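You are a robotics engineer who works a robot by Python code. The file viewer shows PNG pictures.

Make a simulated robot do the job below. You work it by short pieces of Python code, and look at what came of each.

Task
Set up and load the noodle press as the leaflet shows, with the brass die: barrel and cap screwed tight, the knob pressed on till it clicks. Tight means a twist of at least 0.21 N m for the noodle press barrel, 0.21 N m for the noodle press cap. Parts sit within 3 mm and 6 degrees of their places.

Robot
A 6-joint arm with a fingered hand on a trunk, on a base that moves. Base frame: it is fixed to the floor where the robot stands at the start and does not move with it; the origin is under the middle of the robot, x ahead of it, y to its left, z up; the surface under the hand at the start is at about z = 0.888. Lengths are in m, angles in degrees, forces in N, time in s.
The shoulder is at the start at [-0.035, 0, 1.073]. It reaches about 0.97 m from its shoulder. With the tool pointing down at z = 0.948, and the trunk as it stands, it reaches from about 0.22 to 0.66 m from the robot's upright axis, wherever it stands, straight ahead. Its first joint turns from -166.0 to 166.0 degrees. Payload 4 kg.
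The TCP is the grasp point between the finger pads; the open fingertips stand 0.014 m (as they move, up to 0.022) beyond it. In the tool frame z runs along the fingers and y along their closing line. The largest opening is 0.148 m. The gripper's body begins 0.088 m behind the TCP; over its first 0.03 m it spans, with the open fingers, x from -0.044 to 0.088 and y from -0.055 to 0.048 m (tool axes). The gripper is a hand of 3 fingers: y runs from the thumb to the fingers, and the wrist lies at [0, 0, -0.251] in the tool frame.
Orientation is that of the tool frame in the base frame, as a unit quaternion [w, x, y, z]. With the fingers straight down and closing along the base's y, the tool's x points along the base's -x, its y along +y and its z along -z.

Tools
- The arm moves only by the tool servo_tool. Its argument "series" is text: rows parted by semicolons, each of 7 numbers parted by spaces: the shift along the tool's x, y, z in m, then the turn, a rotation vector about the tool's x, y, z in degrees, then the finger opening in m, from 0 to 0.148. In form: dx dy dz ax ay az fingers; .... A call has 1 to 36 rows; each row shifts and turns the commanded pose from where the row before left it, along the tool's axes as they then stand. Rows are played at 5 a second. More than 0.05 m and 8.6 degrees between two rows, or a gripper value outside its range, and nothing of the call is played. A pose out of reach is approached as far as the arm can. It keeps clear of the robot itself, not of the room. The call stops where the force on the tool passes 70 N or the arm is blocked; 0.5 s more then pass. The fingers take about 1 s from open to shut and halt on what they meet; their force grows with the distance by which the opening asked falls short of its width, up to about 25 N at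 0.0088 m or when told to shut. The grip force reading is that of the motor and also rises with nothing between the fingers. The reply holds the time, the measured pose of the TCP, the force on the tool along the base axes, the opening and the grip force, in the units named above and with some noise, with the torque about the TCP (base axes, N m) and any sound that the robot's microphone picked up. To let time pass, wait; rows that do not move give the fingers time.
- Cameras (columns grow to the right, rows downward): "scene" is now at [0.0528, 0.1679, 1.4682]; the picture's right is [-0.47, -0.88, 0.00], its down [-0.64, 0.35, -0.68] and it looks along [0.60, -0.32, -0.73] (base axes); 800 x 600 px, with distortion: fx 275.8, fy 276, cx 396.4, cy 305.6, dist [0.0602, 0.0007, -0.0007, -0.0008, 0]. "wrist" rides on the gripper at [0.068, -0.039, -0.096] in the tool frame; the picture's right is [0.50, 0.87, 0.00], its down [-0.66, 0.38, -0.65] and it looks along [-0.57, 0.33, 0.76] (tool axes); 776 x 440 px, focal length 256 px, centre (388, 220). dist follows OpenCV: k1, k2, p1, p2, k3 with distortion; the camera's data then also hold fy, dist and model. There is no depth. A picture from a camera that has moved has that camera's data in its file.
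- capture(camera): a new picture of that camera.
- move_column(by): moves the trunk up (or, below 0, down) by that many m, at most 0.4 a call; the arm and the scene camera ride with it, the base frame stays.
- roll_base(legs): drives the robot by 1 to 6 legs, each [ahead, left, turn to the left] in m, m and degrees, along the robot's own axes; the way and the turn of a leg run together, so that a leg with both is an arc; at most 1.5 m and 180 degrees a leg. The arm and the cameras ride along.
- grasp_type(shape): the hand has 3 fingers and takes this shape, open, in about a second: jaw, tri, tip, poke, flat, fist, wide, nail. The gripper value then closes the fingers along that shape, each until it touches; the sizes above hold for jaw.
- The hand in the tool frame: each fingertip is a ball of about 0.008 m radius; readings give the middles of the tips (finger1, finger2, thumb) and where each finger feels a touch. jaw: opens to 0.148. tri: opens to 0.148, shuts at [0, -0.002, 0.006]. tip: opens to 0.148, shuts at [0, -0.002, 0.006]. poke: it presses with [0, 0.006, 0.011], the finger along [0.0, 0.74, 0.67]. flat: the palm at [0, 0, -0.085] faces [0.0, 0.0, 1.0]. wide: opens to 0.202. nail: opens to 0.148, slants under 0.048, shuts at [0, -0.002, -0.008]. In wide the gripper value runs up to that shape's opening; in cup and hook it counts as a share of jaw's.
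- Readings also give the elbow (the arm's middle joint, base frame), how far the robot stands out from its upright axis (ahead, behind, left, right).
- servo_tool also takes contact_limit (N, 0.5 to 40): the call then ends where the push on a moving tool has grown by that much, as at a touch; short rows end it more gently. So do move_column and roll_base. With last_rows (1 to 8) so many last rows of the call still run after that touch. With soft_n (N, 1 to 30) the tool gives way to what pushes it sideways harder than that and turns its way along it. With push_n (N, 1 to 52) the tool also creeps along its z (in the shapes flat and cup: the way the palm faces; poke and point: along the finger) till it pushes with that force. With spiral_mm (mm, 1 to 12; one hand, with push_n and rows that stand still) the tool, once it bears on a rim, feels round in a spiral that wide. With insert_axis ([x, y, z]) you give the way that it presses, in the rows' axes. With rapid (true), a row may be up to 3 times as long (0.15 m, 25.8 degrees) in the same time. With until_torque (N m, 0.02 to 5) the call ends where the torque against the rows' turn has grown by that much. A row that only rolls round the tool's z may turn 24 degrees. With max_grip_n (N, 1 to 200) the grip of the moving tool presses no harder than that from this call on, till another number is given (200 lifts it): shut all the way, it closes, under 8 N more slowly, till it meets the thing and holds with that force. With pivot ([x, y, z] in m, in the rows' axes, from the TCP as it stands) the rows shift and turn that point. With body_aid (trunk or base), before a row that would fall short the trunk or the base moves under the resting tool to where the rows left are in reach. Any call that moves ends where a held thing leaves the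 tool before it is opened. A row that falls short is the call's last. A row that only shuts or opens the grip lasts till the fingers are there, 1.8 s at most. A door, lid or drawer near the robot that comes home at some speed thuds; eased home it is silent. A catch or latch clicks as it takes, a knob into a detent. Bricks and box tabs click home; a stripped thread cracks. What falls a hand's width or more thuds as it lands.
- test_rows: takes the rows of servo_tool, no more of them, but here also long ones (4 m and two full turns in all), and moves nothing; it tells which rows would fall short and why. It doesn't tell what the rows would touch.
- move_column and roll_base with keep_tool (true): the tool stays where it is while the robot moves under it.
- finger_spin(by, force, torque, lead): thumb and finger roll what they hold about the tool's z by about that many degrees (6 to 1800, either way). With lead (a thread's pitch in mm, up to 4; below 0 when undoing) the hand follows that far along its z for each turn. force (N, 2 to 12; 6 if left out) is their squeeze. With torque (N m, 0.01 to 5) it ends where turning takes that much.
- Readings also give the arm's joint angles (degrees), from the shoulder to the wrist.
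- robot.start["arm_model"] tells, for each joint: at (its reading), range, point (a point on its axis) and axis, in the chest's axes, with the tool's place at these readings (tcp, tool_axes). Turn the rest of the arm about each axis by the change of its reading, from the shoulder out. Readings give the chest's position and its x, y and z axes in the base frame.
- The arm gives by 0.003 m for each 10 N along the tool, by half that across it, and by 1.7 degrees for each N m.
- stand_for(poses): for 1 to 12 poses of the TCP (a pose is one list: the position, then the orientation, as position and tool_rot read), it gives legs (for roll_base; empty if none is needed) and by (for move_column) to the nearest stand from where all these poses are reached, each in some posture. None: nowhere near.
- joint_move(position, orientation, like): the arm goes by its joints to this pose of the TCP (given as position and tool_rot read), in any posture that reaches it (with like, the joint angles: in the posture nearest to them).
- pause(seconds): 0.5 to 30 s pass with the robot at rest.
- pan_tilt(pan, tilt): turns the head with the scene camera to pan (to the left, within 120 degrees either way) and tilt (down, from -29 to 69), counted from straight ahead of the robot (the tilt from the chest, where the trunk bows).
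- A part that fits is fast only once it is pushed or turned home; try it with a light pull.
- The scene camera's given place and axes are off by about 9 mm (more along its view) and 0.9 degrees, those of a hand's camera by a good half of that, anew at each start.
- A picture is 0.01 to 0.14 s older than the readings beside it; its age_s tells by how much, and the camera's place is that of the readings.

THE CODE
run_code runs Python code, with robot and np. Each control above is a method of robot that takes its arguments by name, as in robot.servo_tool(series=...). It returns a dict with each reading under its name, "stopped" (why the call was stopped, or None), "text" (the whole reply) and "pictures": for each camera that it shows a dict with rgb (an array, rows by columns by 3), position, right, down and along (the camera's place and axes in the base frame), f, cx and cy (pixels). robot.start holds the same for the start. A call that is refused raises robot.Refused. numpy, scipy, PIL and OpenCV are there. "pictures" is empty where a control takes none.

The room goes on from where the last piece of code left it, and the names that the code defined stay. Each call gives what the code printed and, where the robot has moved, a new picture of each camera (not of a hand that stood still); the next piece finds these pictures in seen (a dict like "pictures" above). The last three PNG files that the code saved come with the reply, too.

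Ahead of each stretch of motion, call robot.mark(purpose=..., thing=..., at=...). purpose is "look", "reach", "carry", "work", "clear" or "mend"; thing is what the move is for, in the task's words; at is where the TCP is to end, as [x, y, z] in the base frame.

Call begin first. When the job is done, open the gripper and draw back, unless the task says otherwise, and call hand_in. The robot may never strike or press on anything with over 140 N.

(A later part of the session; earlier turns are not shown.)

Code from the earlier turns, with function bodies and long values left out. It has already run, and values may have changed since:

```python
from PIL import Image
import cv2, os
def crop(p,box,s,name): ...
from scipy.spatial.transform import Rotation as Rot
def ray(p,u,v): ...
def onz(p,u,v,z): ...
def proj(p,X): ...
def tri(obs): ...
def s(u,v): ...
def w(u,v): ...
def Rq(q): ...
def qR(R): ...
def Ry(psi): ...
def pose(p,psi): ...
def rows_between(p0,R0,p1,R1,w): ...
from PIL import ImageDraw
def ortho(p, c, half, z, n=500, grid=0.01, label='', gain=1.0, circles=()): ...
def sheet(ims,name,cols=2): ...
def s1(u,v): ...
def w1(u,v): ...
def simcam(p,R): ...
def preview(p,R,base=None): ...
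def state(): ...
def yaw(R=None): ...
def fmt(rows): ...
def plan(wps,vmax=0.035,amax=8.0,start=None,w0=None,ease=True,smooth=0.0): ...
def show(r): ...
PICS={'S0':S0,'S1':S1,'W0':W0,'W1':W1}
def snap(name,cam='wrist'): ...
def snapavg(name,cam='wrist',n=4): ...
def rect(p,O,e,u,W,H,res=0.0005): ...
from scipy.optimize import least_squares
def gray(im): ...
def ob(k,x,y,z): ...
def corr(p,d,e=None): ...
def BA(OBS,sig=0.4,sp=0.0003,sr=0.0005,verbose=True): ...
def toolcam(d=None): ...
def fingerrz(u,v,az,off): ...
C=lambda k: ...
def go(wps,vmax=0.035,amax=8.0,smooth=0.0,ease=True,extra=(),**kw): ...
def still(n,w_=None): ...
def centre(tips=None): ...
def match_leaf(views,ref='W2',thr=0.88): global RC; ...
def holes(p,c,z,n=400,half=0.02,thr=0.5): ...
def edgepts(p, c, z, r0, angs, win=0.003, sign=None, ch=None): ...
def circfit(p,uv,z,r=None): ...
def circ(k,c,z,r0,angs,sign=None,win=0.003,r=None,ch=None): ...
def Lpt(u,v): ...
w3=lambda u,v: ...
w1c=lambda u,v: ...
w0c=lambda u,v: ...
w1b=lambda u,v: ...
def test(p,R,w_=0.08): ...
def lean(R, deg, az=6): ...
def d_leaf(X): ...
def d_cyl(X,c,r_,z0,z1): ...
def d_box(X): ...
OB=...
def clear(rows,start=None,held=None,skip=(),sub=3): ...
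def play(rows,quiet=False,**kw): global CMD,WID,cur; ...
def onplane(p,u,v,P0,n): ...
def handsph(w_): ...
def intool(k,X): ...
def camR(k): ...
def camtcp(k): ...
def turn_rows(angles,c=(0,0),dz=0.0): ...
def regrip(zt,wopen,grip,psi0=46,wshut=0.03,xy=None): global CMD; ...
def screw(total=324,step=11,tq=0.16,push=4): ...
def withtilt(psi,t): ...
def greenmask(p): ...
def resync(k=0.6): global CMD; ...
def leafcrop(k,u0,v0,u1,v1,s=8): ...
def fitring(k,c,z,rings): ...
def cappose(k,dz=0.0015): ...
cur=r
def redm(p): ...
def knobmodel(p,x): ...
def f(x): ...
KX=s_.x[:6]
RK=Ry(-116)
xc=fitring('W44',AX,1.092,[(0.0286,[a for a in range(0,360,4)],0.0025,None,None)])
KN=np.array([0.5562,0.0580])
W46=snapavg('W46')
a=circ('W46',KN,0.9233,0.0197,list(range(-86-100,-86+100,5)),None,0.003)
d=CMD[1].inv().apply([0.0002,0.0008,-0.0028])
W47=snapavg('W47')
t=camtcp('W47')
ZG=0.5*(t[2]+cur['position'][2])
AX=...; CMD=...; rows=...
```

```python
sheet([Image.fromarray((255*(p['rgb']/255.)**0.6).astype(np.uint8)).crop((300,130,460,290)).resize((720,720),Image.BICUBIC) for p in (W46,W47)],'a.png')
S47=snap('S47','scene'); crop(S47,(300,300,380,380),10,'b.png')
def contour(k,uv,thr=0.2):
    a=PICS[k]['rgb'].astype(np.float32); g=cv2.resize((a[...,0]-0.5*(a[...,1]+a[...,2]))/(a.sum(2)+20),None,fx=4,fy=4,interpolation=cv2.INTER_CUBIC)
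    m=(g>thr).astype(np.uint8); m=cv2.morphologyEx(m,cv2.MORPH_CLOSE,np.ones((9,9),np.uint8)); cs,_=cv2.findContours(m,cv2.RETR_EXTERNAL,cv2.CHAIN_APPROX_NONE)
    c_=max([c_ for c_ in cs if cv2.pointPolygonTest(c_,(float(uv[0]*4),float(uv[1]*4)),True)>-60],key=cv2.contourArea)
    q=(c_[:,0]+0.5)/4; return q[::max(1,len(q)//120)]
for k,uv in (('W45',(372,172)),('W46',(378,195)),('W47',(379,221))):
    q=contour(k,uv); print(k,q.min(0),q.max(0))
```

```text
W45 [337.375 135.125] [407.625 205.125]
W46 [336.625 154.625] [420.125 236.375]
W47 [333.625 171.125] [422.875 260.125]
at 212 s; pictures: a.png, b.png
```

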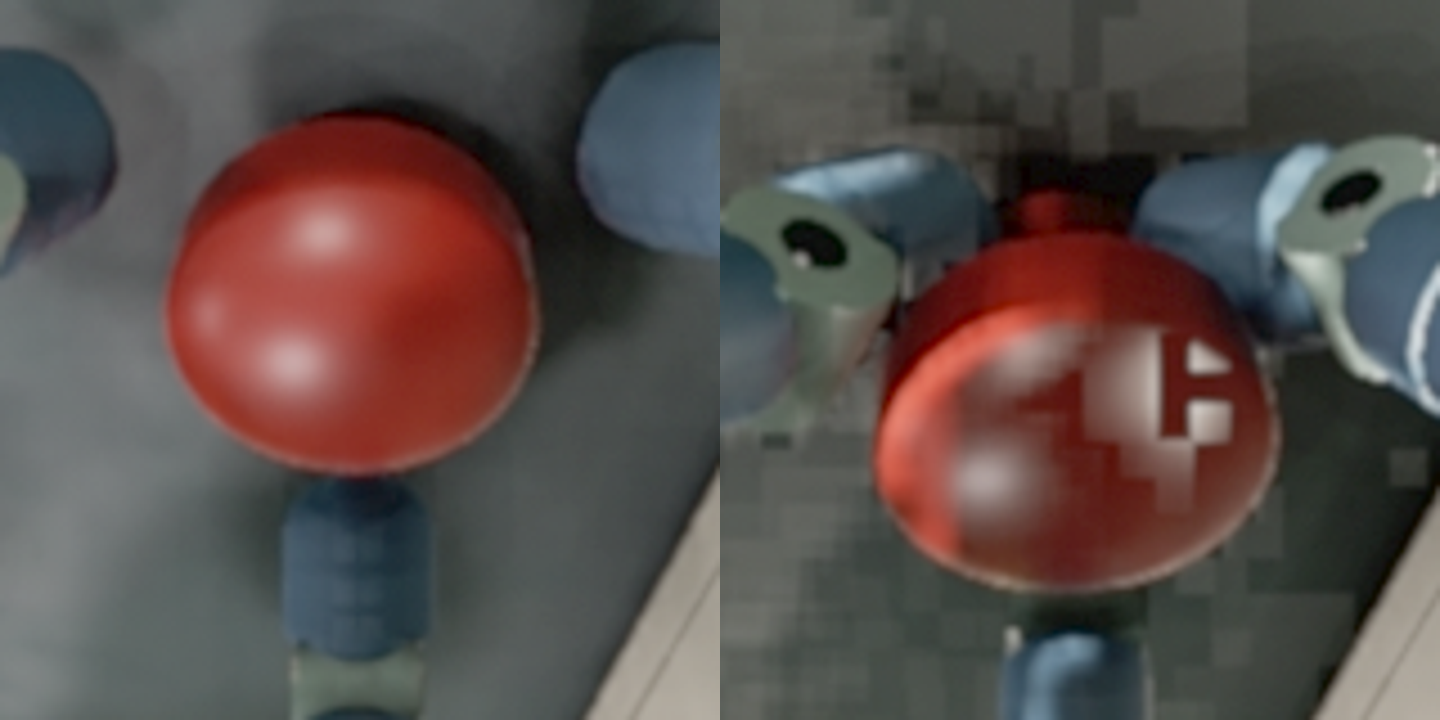

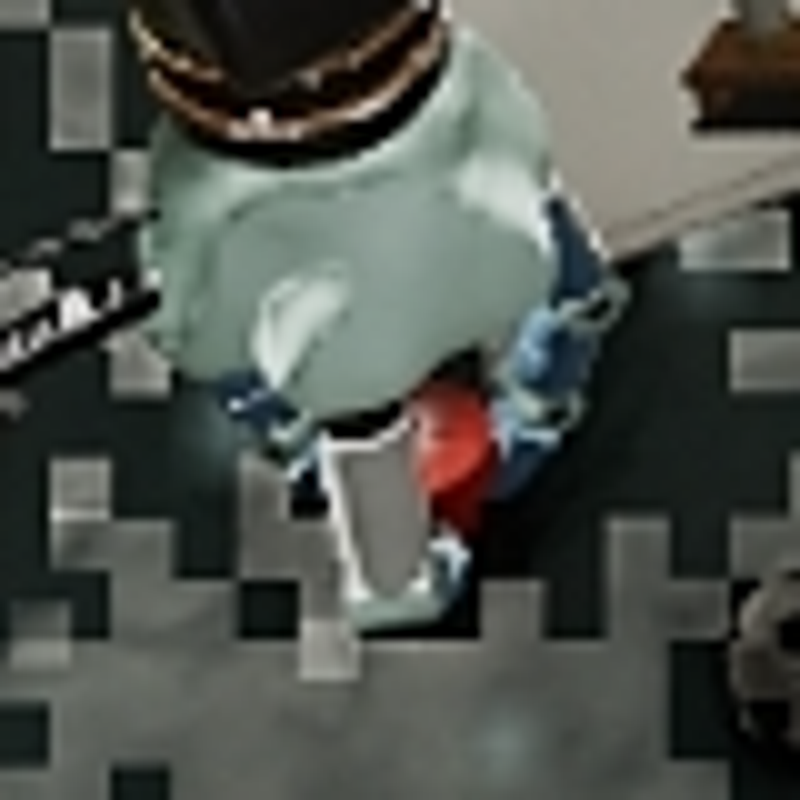

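```python
def knobhull(p,c,tilt,R1=0.0197,h=0.0075,dome=0.004):
    th=np.linspace(0,2*np.pi,72); P_=[]
    for r_,z in [(R1,-h),(R1,0)]+[(R1*f_,dome*(1-f_**2)) for f_ in (0.85,0.65,0.4)]:
        P_.append(np.stack([r_*np.cos(th),r_*np.sin(th),0*th+z],1))
    X=Rot.from_rotvec([-tilt[1],tilt[0],0]).apply(np.vstack(P_))+c
    return cv2.convexHull(proj(p,X).astype(np.float32))[:,0]
def fitknob(k,uv,c0,free=True,thr=0.2,**kw):
    q=contour(k,uv,thr); p=C(k)
    def f(x):
        h=knobhull(p,x[:3],x[3:5],**kw); return np.array([cv2.pointPolygonTest(h,(float(a),float(b)),True)/0.4 for a,b in q]+list(x[3:5]/(0.2 if free else 0.0005)))
    st=np.r_[np.ones(3)*1e-4,0.005,0.005]
    J=lambda x:np.stack([(f(x+e)-f(x-e))/(2*e.sum()) for e in np.diag(st)],1)
    s_=least_squares(f,np.r_[c0,0,0],loss='soft_l1',x_scale=st,jac=J); s_=least_squares(f,s_.x,loss='cauchy',x_scale=st,jac=J)
    x=s_.x; print(k,x[:3],'tilt',np.degrees(x[3:]).round(1),'res',np.median(abs(s_.fun)).round(2),'in tool',intool(k,x[:3]))
    u,v=uv; im=Image.fromarray((255*(PICS[k]['rgb']/255.)**0.6).astype(np.uint8)).crop((u-60,v-60,u+60,v+60)).resize((480,480),Image.BICUBIC)
    h=(knobhull(p,x[:3],x[3:5],**kw)-[u-60,v-60])*4; ImageDraw.Draw(im).line([tuple(a) for a in h]+[tuple(h[0])],fill=(0,255,255))
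    return x,im
ims=[]
for free in (False,True):
    for k,uv,z in (('W45',(372,172),0.925),('W46',(378,195),0.925),('W47',(379,221),0.934)):
        x,im=fitknob(k,uv,(*KN,z),free,R1=0.02); ims.append(im)
sheet(ims,'a.png',3)
```

```text
W45 [0.5555 0.0612 0.9272] tilt [0. 0.] res 1.02 in tool [-0.0005 -0.0039  0.0303]
W46 [0.5551 0.0611 0.9219] tilt [ 0.  17.7] res 0.78 in tool [ 0.0039 -0.0016  0.0048]
W47 [0.5572 0.0571 0.9344] tilt [0. 0.] res 2.65 in tool [ 0.0007 -0.0005 -0.0134]
W45 [0.5556 0.0608 0.9256] tilt [1.8 4.9] res 1.04 in tool [-0.0009 -0.0036  0.0319]
W46 [0.5552 0.0611 0.9218] tilt [ 1.1 18.3] res 0.74 in tool [ 0.004  -0.0015  0.0049]
W47 [0.5581 0.0555 0.9326] tilt [5.7 1.9] res 1.41 in tool [-0.0002  0.0011 -0.0117]
at 212 s; pictures: a.png
```

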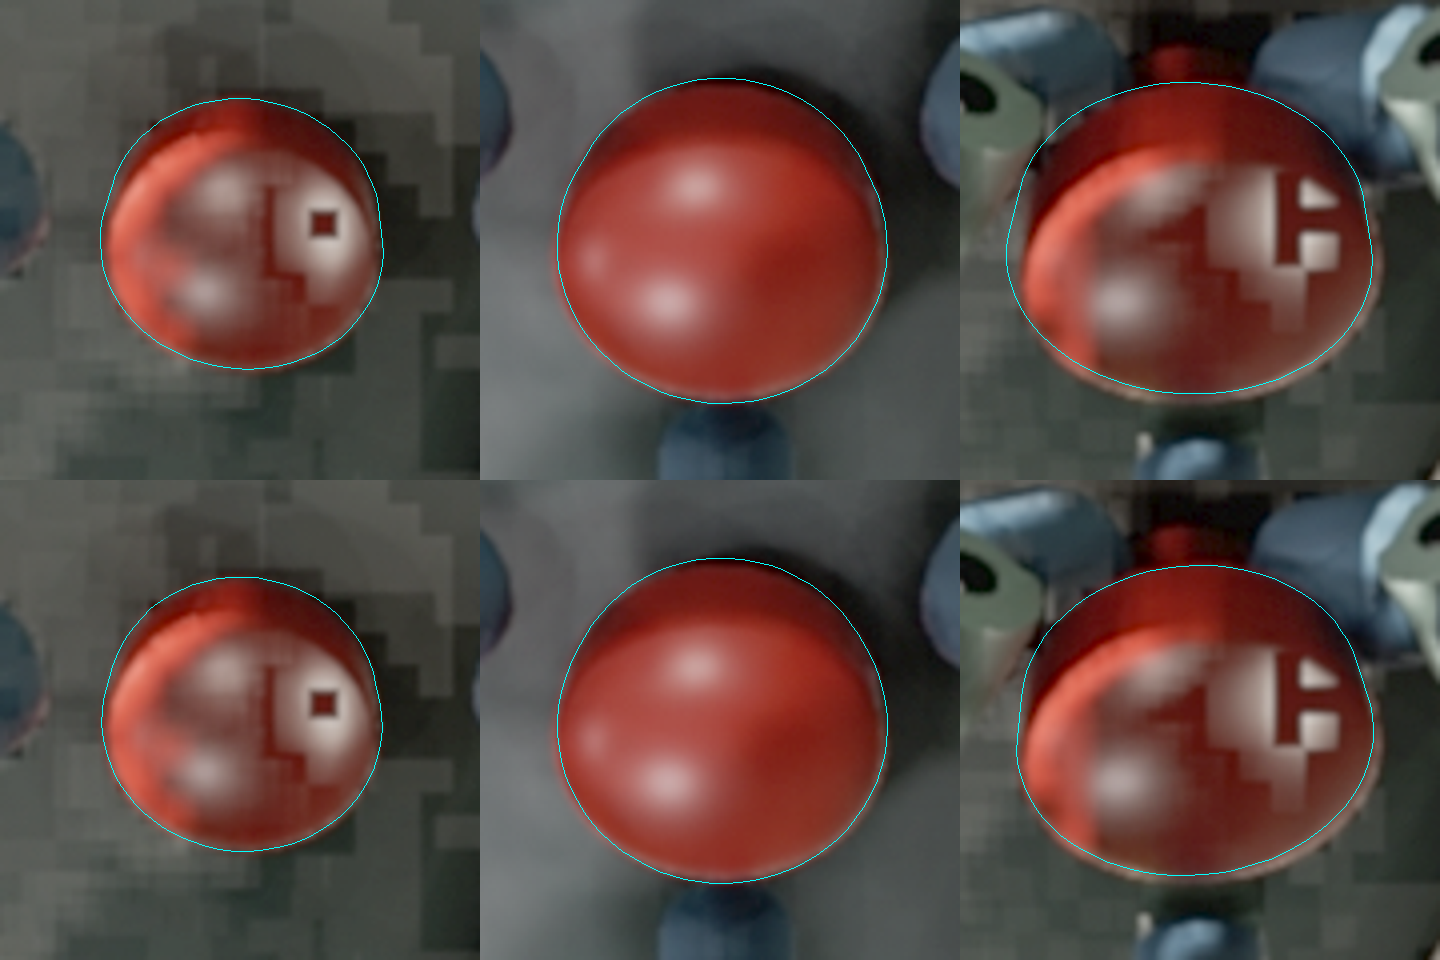

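```python
OB.pop('knob'); HW=0.025
CMD=[np.array([0.5568,0.0575,0.921]),withtilt(-116.2,(-0.003,0.001))]
held=np.array([[0,0,0.003,0.012],[0,0,-0.01,0.02]])
robot.mark(purpose="carry",thing="knob",at=[0.4836,-0.165,1.16])
p0=CMD[0]; AX=np.array([0.4836,-0.165])
rows=plan([((p0[0],p0[1],0.97),RK,0.01),((0.53,0.02,1.13),RK,0.01),((0.50,-0.09,1.2),RK,0.01),((*AX,1.2),RK,0.01),((*AX,1.177),RK,0.01)],0.035,start=tuple(CMD),smooth=0.7,w0=0.02); clear(rows,held=held)
play(rows+still(2,0.01)); print(centre())
W48=snapavg('W48'); S48=snapavg('S48','scene')
sheet([Image.fromarray((255*(p['rgb']/255.)**0.7).astype(np.uint8)).crop((300,60,460,280)).resize((640,880),Image.BICUBIC) for p in (W47,W48)],'a.png')
crop(S48,(405,200,485,310),10,'b.png')
```

```text
mat 10 mm (row 0, [0.02 0.01 0.  ]); prod 15 mm (row 14, [0. 0. 0.])
t 215.5 pos [0.483, -0.1663, 1.1796] yaw -115.8 tilt [ 0.0021 -0.0034] F [-0.2, 0.1, -0.5] T [-0.01, 0.0, -0.01] w 0.0323 g 25.6 j [18.9, -0.1, 0.0, 88.2, 3.1, 82.4, 1.2]
    mean force: [0.47, 0.43, -0.62]
    fingertips: [[0.014, 0.0083, 0.0016], [-0.0133, 0.0082, 0.0019], [-0.0001, -0.0185, 0.0035]]
    touch: [[0.0094, 0.0057, 0.0027], [-0.0092, 0.0064, 0.0025], [0.0007, -0.0135, 0.0017]]
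    joints allow a turn about the tool's z of: [170.0, -170.0]
    stops so far: 1
    cmd [ 0.4836 -0.165   1.177 ] yaw -116.0 [-0.  0.]
(array([ 0.0004, -0.0016]), np.float64(0.016860328596231777))
at 216 s; pictures: scene, wrist, a.png, b.png
```

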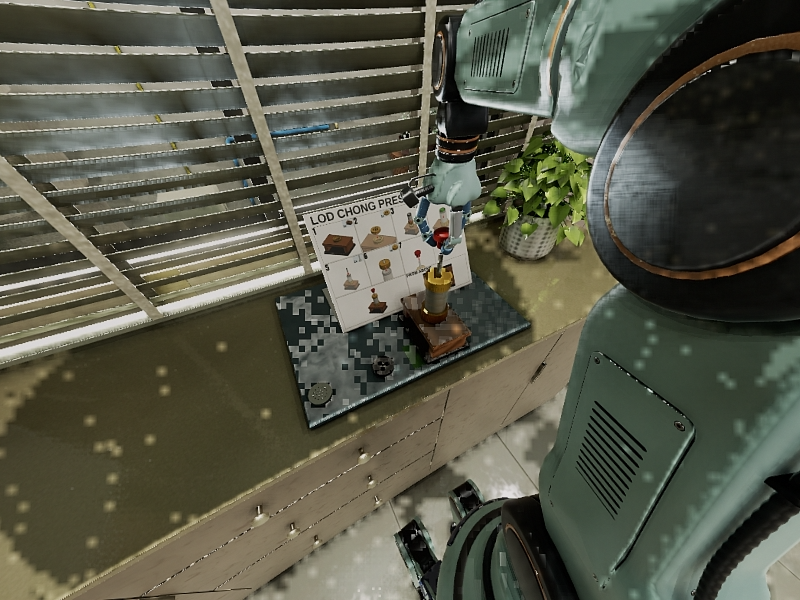

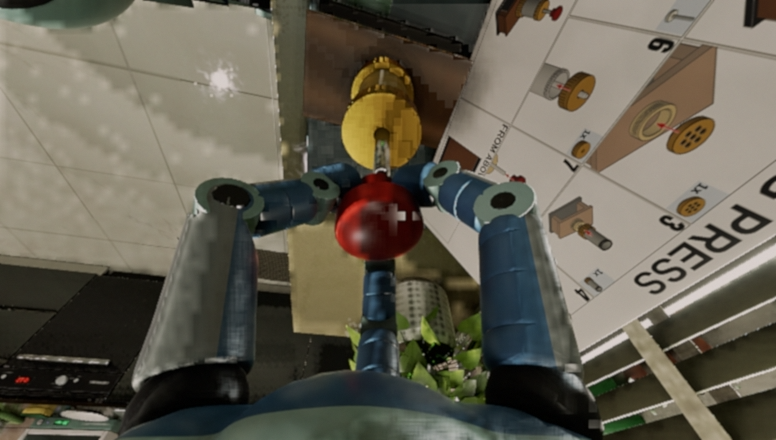

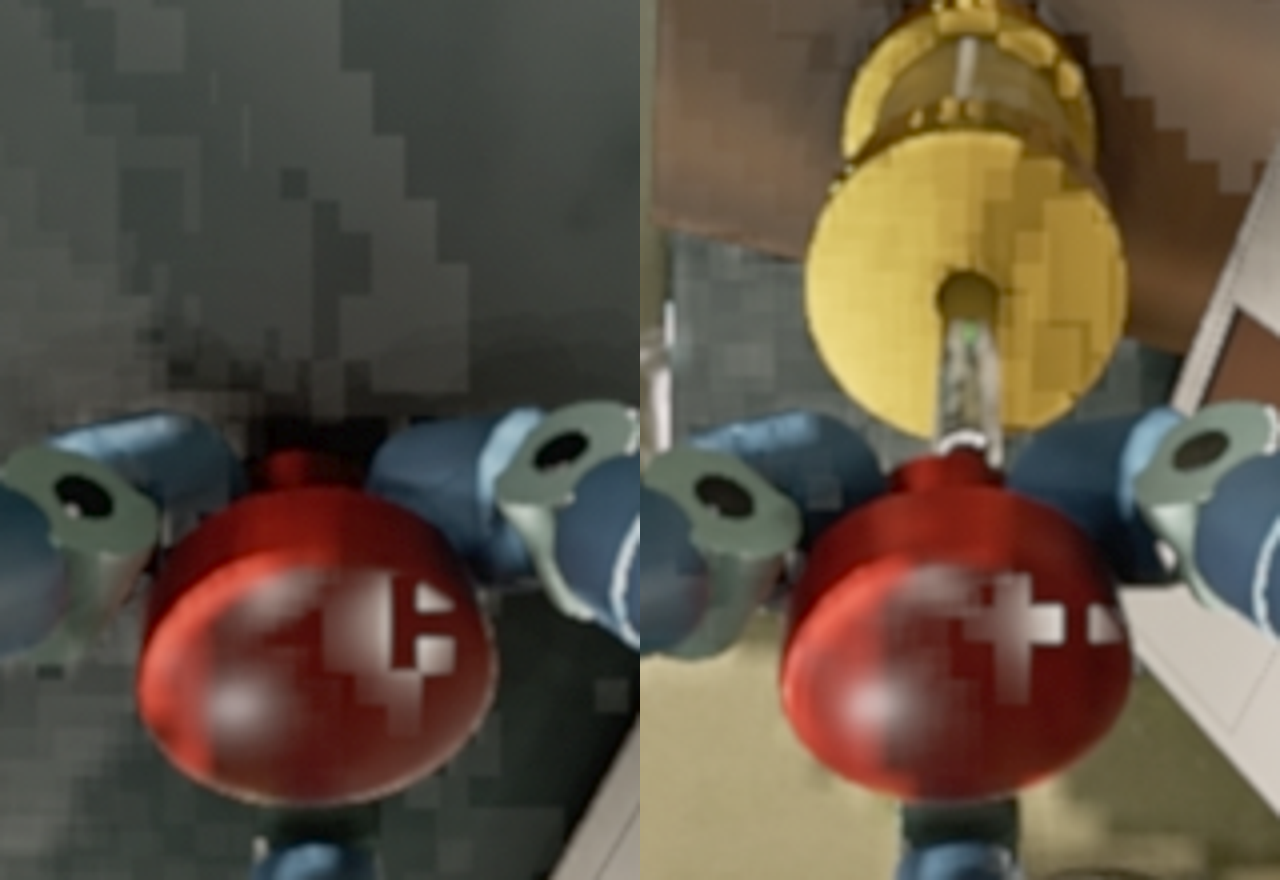

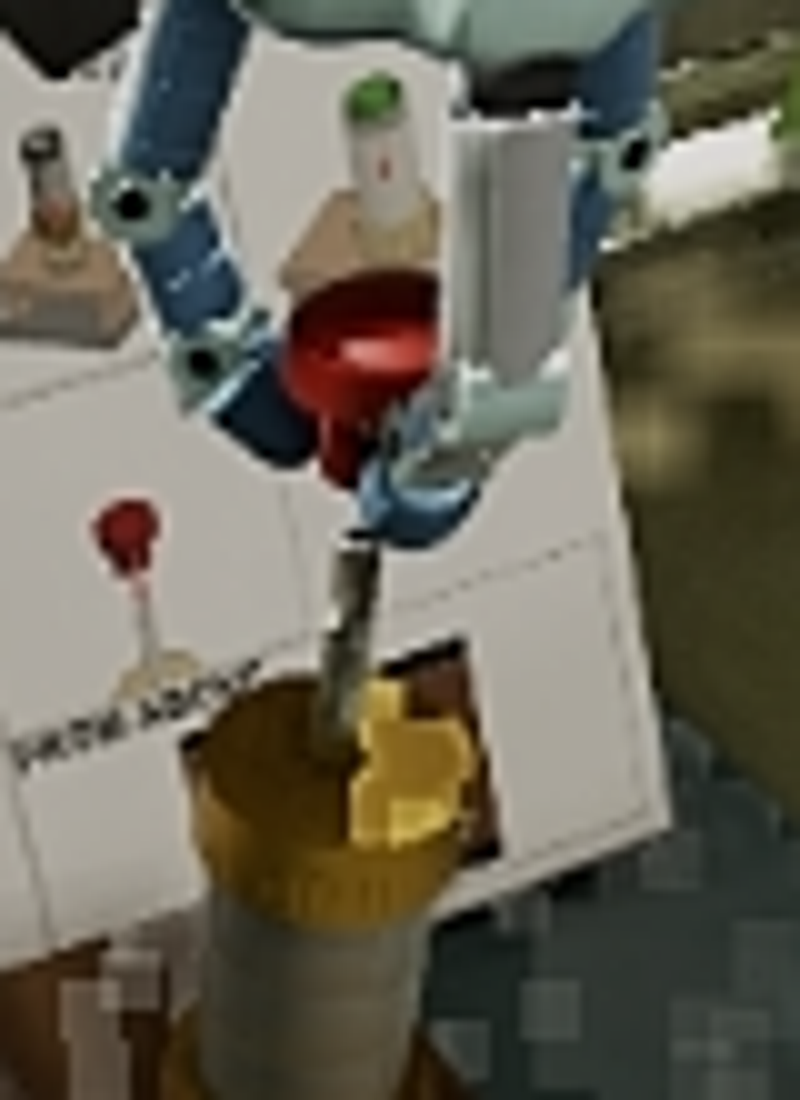

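```python
k='W48'; t=camtcp(k); print(t,cur['position'])
im=Image.fromarray((255*(PICS[k]['rgb']/255.)**0.55).astype(np.uint8)).crop((325,155,435,270)).resize((1100,1150),Image.LANCZOS); d=ImageDraw.Draw(im)
for i in range(330,435,10): d.line([((i-325)*10,0),((i-325)*10,12)],fill=(0,255,255)); d.text(((i-325)*10+2,12),str(i),fill=(0,255,255))
for i in range(160,270,10): d.line([(0,(i-155)*10),(12,(i-155)*10)],fill=(0,255,255)); d.text((14,(i-155)*10-5),str(i),fill=(0,255,255))
im.save('a.png')
xc=fitring('W48',AX,1.092,[(0.0286,[a for a in range(0,360,4)],0.002,None,None)]); print(xc,np.degrees(xc[3:]))
print(circ('W48',AX,1.092,0.0286,range(0,360,4),None,0.002))
```

```text
[ 0.4822 -0.1668  1.178 ] [0.483, -0.1663, 1.1796]
[ 0.483  -0.1636  1.0953  0.0122 -0.0025] [ 0.6962 -0.1461]
(array([ 0.483 , -0.165 ,  0.0291]), np.float64(0.1), 90)
at 216 s; pictures: a.png
```

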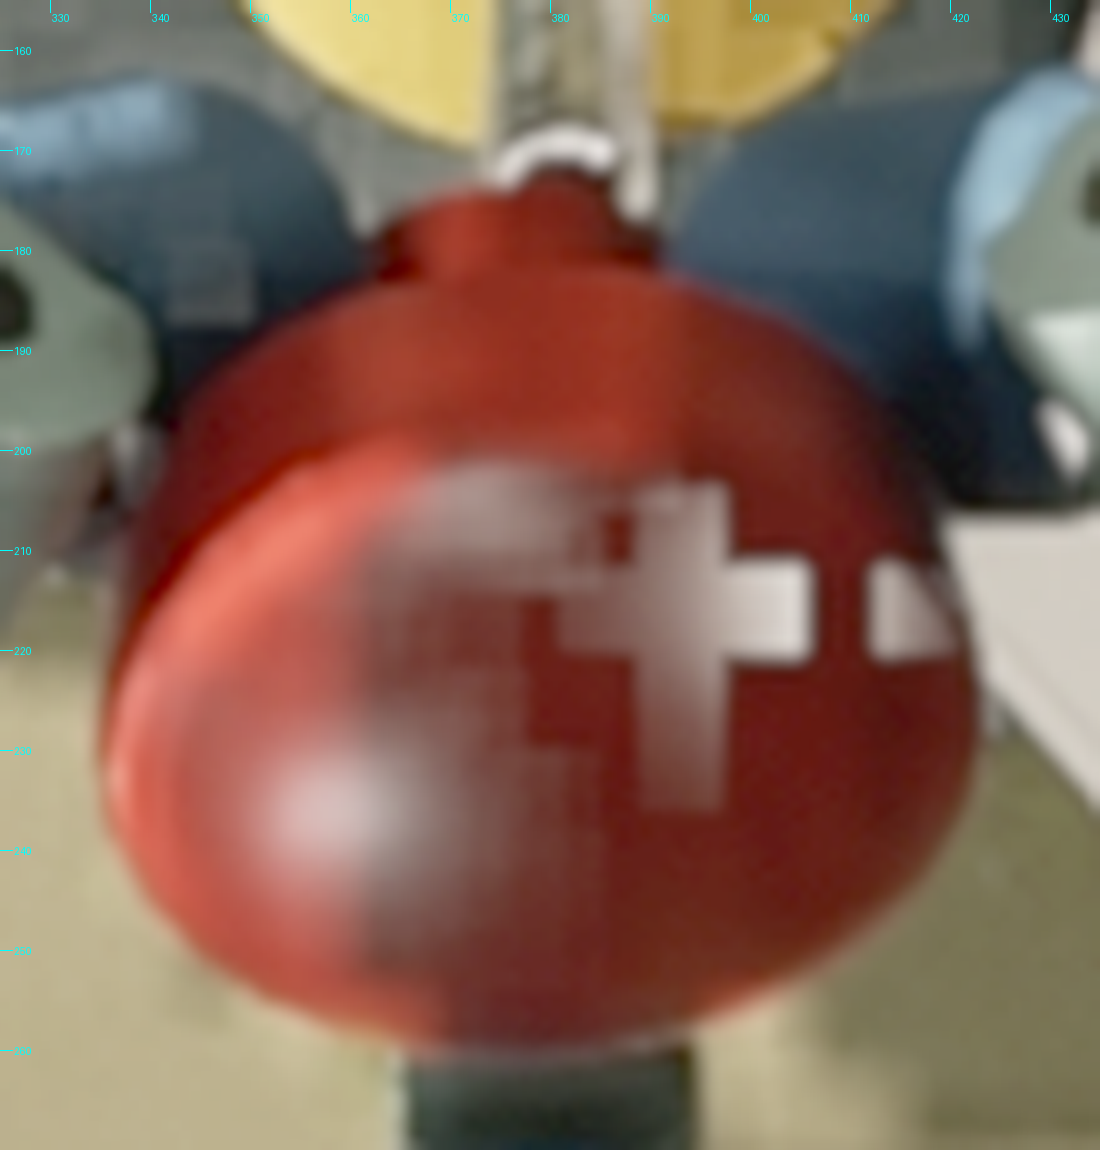

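```python
def px(l): return np.array([(325+a/10,155+b/10) for a,b in l])
top=px([(103,780),(112,840),(160,925),(250,995),(350,1035),(450,1052),(560,1052),(680,1032),(780,995),(870,930),(945,840),(980,730),(130,670),(200,570),(300,485),(400,440)])
low=px([(185,415),(250,345),(330,297),(420,272),(520,260),(620,264),(720,285),(810,335),(880,400),(930,495)])
stem=px([(365,250),(420,208),(480,190),(600,197),(665,240)])
p=C('W48')
def f(x,R1=0.0197):
    n=np.array([x[3],x[4],1.]); n/=np.linalg.norm(n); out=[]
    for uv,h,r_ in ((top,0,R1),(low,x[5],R1),(stem,x[6],0.0117)):
        c_=x[:3]-h*n; out+=[(np.linalg.norm(onplane(p,u,v,c_,n)-c_)-r_)/0.0002 for u,v in uv]
    out+=[(x[5]-0.008)/0.002,(x[6]-0.026)/0.001]
    return np.array(out)
for R1 in (0.0197,0.02):
    s_=least_squares(f,[*t[:2],t[2]+0.012,0,0,0.008,0.026],x_scale=[.001]*3+[.02]*2+[.001]*2,loss='soft_l1',args=(R1,)); x=s_.x
    n=np.array([x[3],x[4],1.]); n/=np.linalg.norm(n); sd=np.sqrt(np.diag(np.linalg.inv(s_.jac.T@s_.jac)))
    print(x,'tilt',np.degrees(x[3:5]),np.degrees(sd[3:5]),'rms',s_.fun.std()); KB=x[:3]-x[6]*n; print('bottom',KB,'tool',intool('W48',KB),'top tool',intool('W48',x[:3]))
for z in (1.144,1.146,1.148): print('rod',onz(p,381.3,175.5,z))
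print('tool tilt',np.degrees(camR('W48').apply([0,0,-1])[:2]))
```

```text
[ 0.4837 -0.168   1.1908  0.0927 -0.011   0.0117  0.0301] tilt [ 5.311  -0.6278] [0.5878 0.5096] rms 1.3361125763659507
bottom [ 0.4809 -0.1677  1.1609] tool [-0.0013 -0.0008  0.0171] top tool [-0.0005  0.0019 -0.0129]
[ 0.4837 -0.1692  1.1896  0.0906 -0.0117  0.0119  0.0309] tilt [ 5.1902 -0.6685] [0.5837 0.5087] rms 1.4218682684142274
bottom [ 0.4809 -0.1689  1.1588] tool [-0.0024 -0.0003  0.0192] top tool [-0.0016  0.0025 -0.0116]
rod [ 0.4836 -0.167   1.144 ]
rod [ 0.4836 -0.1658  1.146 ]
rod [ 0.4835 -0.1646  1.148 ]
tool tilt [-0.1364  0.1802]
at 216 s; pictures: none, as the robot has not moved
```

```python
mouth=np.array([0.4806,-0.1668,1.162]); rod=np.array([0.4834,-0.1652])
Rfix=Rot.from_rotvec([0,-4.7,0],degrees=True)
lever=Rfix.apply(t-mouth)
def tcp_for(zm): return np.r_[rod,zm]+lever
CMD=[t.copy(),CMD[1]]      # work in this picture's coordinates
RT=Rfix*CMD[1]; print(tcp_for(1.151),RT.apply([0,0,1]))
go([(tcp_for(1.158),RT,0.01),(tcp_for(1.151),RT,0.01)],vmax=0.006,amax=2.5,extra=still(1,0.01))
W49=snapavg('W49'); S49=snapavg('S49','scene'); t9=camtcp('W49')
mt=intool('W48',mouth); print('mouth now',t9+camR('W49').apply(mt),'axis',np.degrees((camR('W49')*camR('W48').inv()).apply([0.088,-0.01,1])[:2]))
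print('cap',circ('W49',AX,1.092,0.0286,range(94-110,94+110,4),None,0.002))
crop(W49,(300,60,460,280),4,'a.png'); crop(S49,(405,200,485,310),10,'b.png')
```

```text
[ 0.4837 -0.1652  1.167 ] [ 0.0819  0.     -0.9966]
t 217.0 pos [0.4855, -0.1633, 1.1683] yaw -115.8 tilt [0.086 0.002] F [0.2, 0.8, -0.8] T [-0.03, -0.01, 0.0] w 0.0323 g 25.3 j [19.9, -2.7, 0.0, 93.6, 5.6, 75.5, -0.4]
    fingertips: [[0.014, 0.0083, 0.0016], [-0.0131, 0.0089, 0.0018], [-0.0001, -0.0185, 0.0035]]
    touch: [[0.011, 0.0057, 0.0015], [-0.0092, 0.0054, 0.0015], [-0.0002, -0.0139, 0.001]]
    joints allow a turn about the tool's z of: [170.0, -170.0]
    stops so far: 1
    cmd [ 0.4837 -0.1652  1.167 ] yaw -115.9 [ 0.0819 -0.    ]
mouth now [ 0.4857 -0.1636  1.1508] axis [ 0.2993 -0.8725]
cap (array([ 0.4845, -0.1636,  0.0288]), np.float64(0.14), 55)
at 217 s; pictures: scene, wrist, a.png, b.png
```

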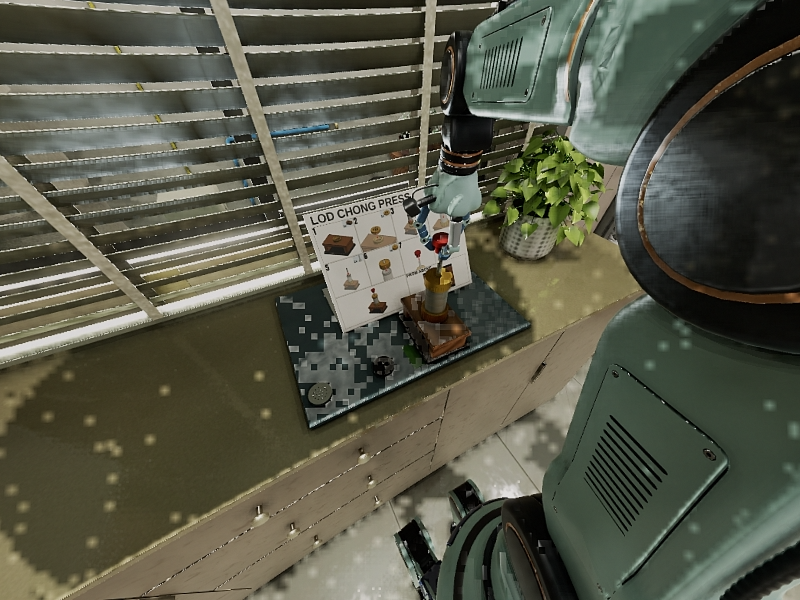

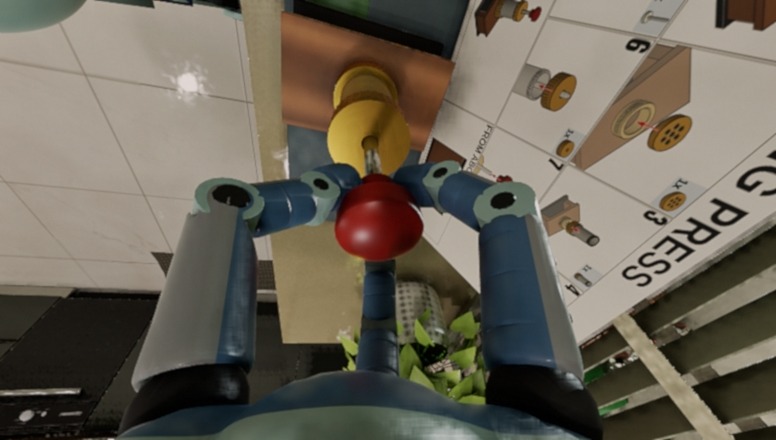

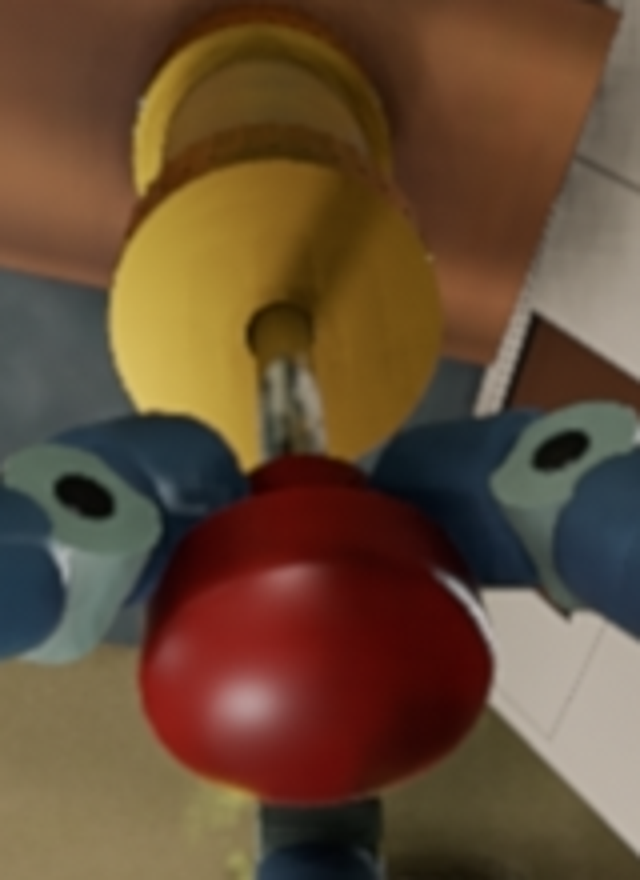

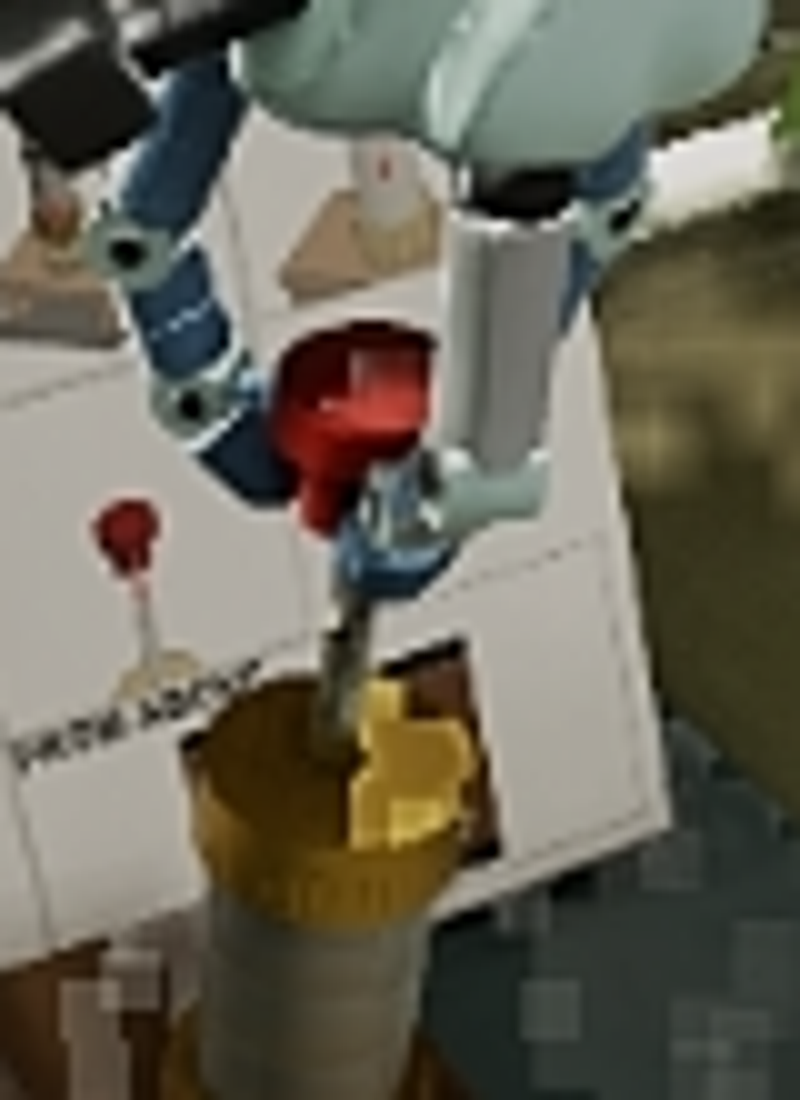

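```python
pA=CMD[0]+np.array([-0.0007,0,0])
go([(pA+[0,0,-0.002],RT,0.01),(pA+[0,0,-0.026],RT,0.01)],vmax=0.002,ease=False,contact_limit=4)
W50=snapavg('W50'); t9=camtcp('W50'); print('mouth now',t9+camR('W50').apply(mt))
crop(W50,(300,60,460,280),4,'a.png')
```

```text
t 220.2 pos [0.4845, -0.1647, 1.1463] yaw -115.6 tilt [ 0.0864 -0.0023] F [0.3, 0.0, 1.4] T [-0.02, -0.03, -0.06] w 0.0325 g 25.0 j [19.8, -2.5, 0.0, 96.7, 5.6, 72.2, -0.6]
    fingertips: [[0.014, 0.0083, 0.0016], [-0.0133, 0.0084, 0.0011], [-0.0001, -0.0185, 0.0035]]
    touch: [[0.0099, 0.0056, 0.0006], [-0.0086, 0.006, 0.0016], [0.0006, -0.0142, 0.0003]]
    joints allow a turn about the tool's z of: [170.0, -170.0]
    heard: snap
    stops so far: 1
    stopped in row 14: the force on the tool changed by as much as was asked; the commanded pose now lies on the row's line, as far along as the tool got
    cmd [ 0.483  -0.1652  1.1463] yaw -115.9 [ 0.0819 -0.    ]
mouth now [ 0.4831 -0.1653  1.1317]
at 220 s; pictures: scene, wrist, a.png
```

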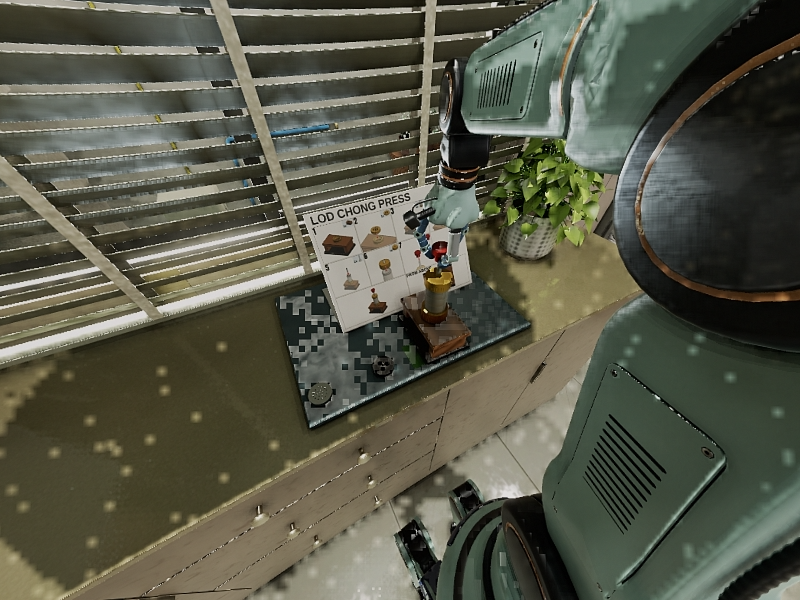

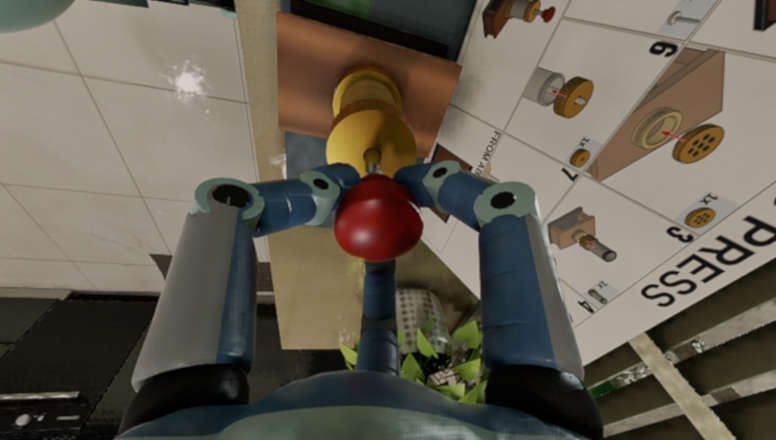

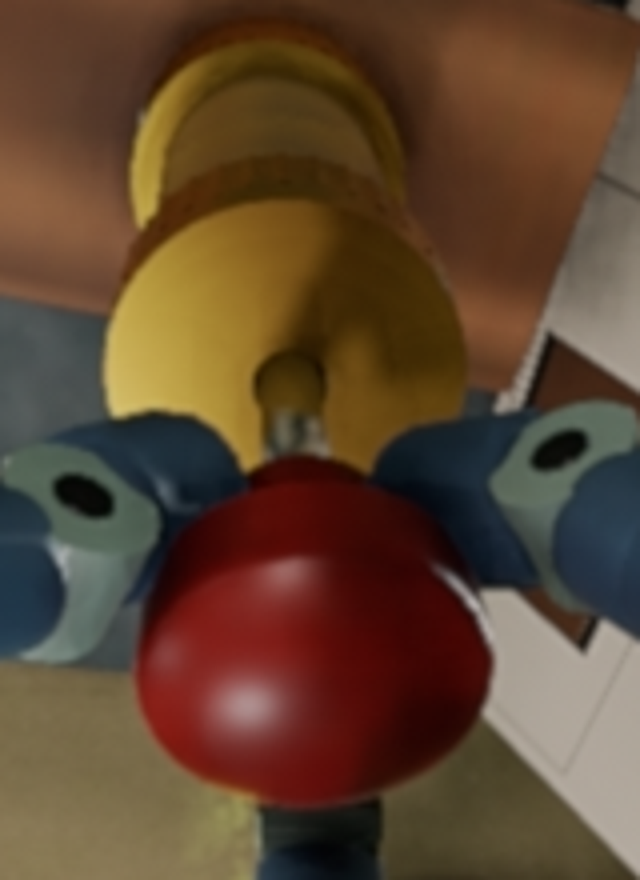

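```python
robot.mark(purpose="work",thing="knob",at=[0.484,-0.165,1.145])
pA=CMD[0].copy()
go([(pA+[0,0,-0.006],RT,0.01)],vmax=0.001,ease=False,contact_limit=9)
zhome=cur['position'][2]; pH=CMD[0].copy()
W51=snapavg('W51')
go([(pH+[0,0,0.007],RT,0.01)],vmax=0.003,extra=still(6,0.01))
W52=snapavg('W52')
sheet([Image.fromarray((255*(p['rgb']/255.)**0.8).astype(np.uint8)).crop((300,60,460,280)).resize((480,660),Image.BICUBIC) for p in (W50,W51,W52)],'a.png',3)
```

```text
t 222.1 pos [0.4842, -0.1645, 1.146] yaw -115.7 tilt [ 0.0909 -0.0019] F [1.1, -0.7, 2.4] T [-0.02, 0.03, -0.01] w 0.0326 g 25.0 j [19.7, -2.7, 0.0, 97.0, 5.5, 71.9, -0.5]
    fingertips: [[0.0125, 0.008, 0.001], [-0.013, 0.0077, 0.001], [-0.0001, -0.0185, 0.0035]]
    touch: [[0.0092, 0.0061, 0.0001], [-0.0088, 0.0062, 0.0016], [-0.0003, -0.0137, 0.0012]]
    joints allow a turn about the tool's z of: [170.0, -170.0]
    stops so far: 1
    stopped in row 6: the force on the tool changed by as much as was asked; the commanded pose now lies on the row's line, as far along as the tool got
    cmd [ 0.483  -0.1652  1.146 ] yaw -115.9 [ 0.0819 -0.    ]
t 224.3 pos [0.4841, -0.1642, 1.1534] yaw -115.7 tilt [ 0.0909 -0.0019] F [1.0, 0.1, -0.9] T [0.0, 0.0, 0.02] w 0.0326 g 25.3 j [19.8, -2.8, 0.0, 96.1, 5.5, 72.9, -0.5]
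    mean force: [-0.03, -0.26, -1.28]
    fingertips: [[0.0125, 0.008, 0.001], [-0.0128, 0.0084, 0.0017], [-0.0001, -0.0185, 0.0035]]
    touch: [[0.0099, 0.006, 0.001], [-0.0098, 0.0064, 0.0008], [0.0002, -0.0151, -0.0005]]
    joints allow a turn about the tool's z of: [170.0, -170.0]
    stops so far: 1
    cmd [ 0.483  -0.1652  1.153 ] yaw -115.9 [ 0.0819 -0.    ]
at 224 s; pictures: scene, wrist, a.png
```

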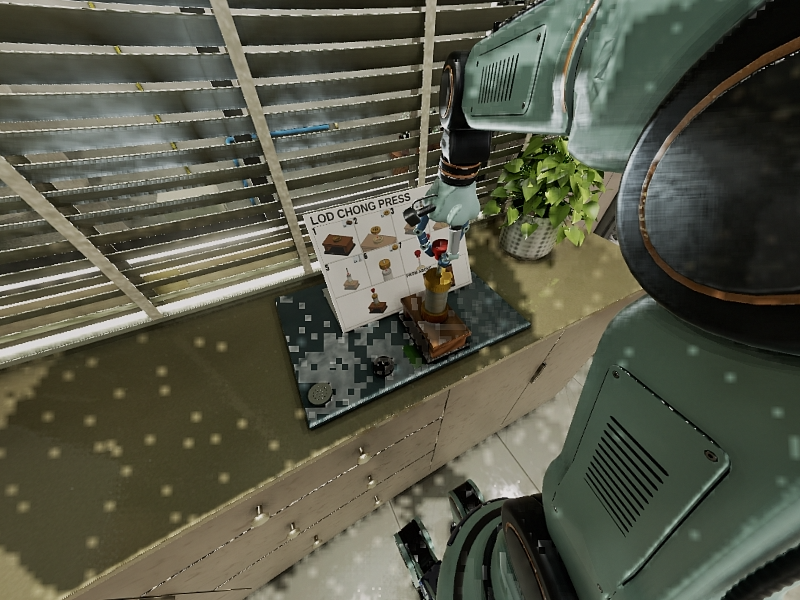

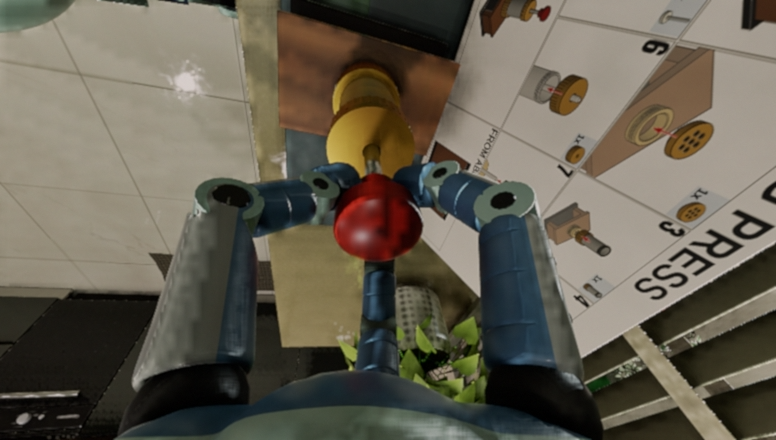

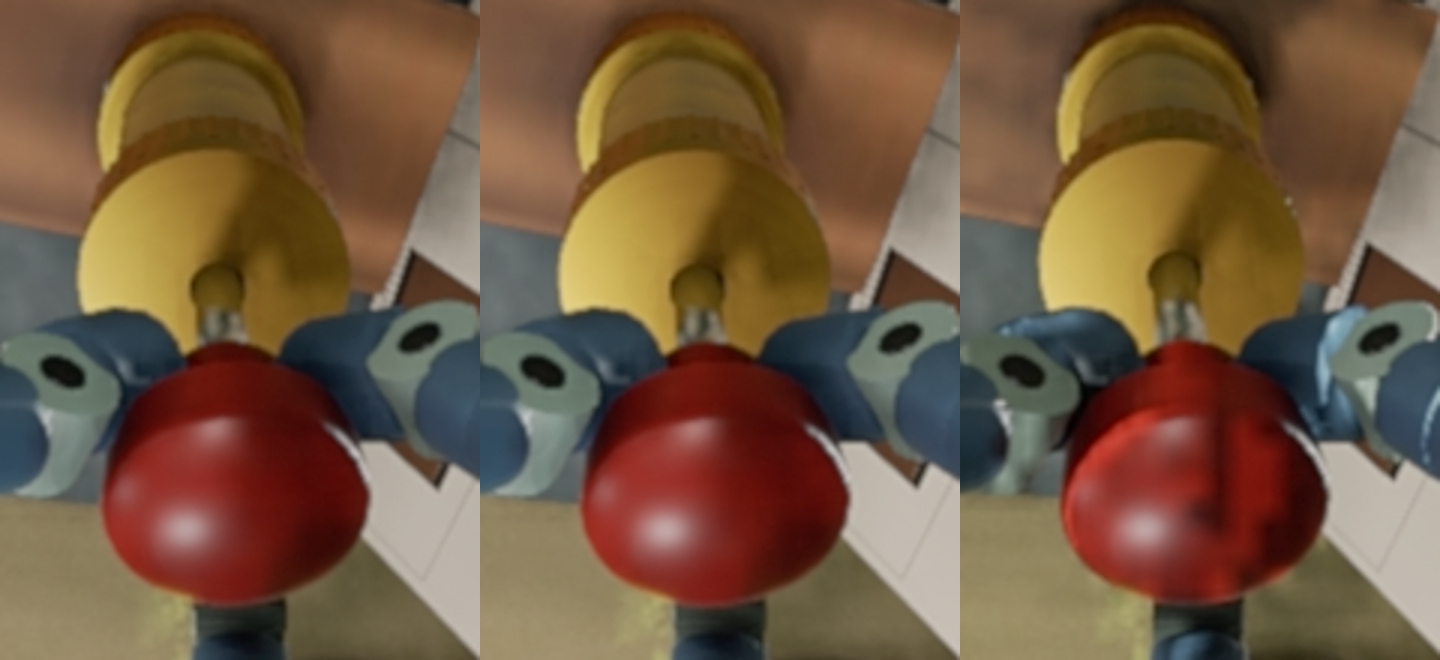

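```python
go([(pH+[0,0,-0.002],RT,0.01)],vmax=0.002,ease=False,contact_limit=2.5)
robot.mark(purpose="clear",thing="knob",at=[0.43,-0.10,1.26])
p0=CMD[0].copy()
play([[0,0,0,0,0,0,0.036],[0,0,0,0,0,0,0.05],[0,0,0,0,0,0,0.066],[0,0,0,0,0,0,0.076]]+plan([(p0+[0,0,0.065],RT,0.09),((0.44,-0.11,1.25),Ry(-100),0.148)],0.03,start=tuple(CMD),w0=0.078,smooth=0.6))
W53=snapavg('W53'); S53=snapavg('S53','scene')
crop(S53,(280,180,540,440),4,'a.png'); crop(W53,(280,40,520,280),4,'b.png')
```

```text
t 225.9 pos [0.4842, -0.1644, 1.146] yaw -115.7 tilt [ 0.0909 -0.0019] F [0.3, 0.6, 0.3] T [-0.03, 0.03, -0.02] w 0.0326 g 25.1 j [19.7, -2.6, 0.0, 96.8, 5.5, 72.0, -0.5]
    fingertips: [[0.0125, 0.008, 0.001], [-0.0128, 0.0084, 0.0017], [-0.0001, -0.0185, 0.0035]]
    touch: [[0.0105, 0.0062, 0.0005], [-0.0093, 0.0066, 0.0014], [0.0002, -0.0142, 0.0007]]
    joints allow a turn about the tool's z of: [170.0, -170.0]
    stops so far: 1
    stopped in row 5: the force on the tool changed by as much as was asked; the commanded pose now lies on the row's line, as far along as the tool got
    cmd [ 0.483  -0.1652  1.146 ] yaw -115.9 [ 0.0819 -0.    ]
t 229.8 pos [0.4421, -0.111, 1.2503] yaw -100.0 tilt [ 0.0049 -0.0089] F [-0.2, 0.5, 0.0] T [-0.01, 0.01, -0.03] w 0.1436 g 0.1 j [13.3, -8.6, 0.0, 86.2, 1.9, 92.5, -8.4]
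    fingertips: [[0.071, 0.0416, 0.0059], [-0.0712, 0.041, 0.0047], [0.0004, -0.0806, 0.0058]]
    joints allow a turn about the tool's z of: [180.0, -160.0]
    stops so far: 1
    cmd [ 0.44 -0.11  1.25] yaw -100.0 [-0. -0.]
at 230 s; pictures: scene, wrist, a.png, b.png
```

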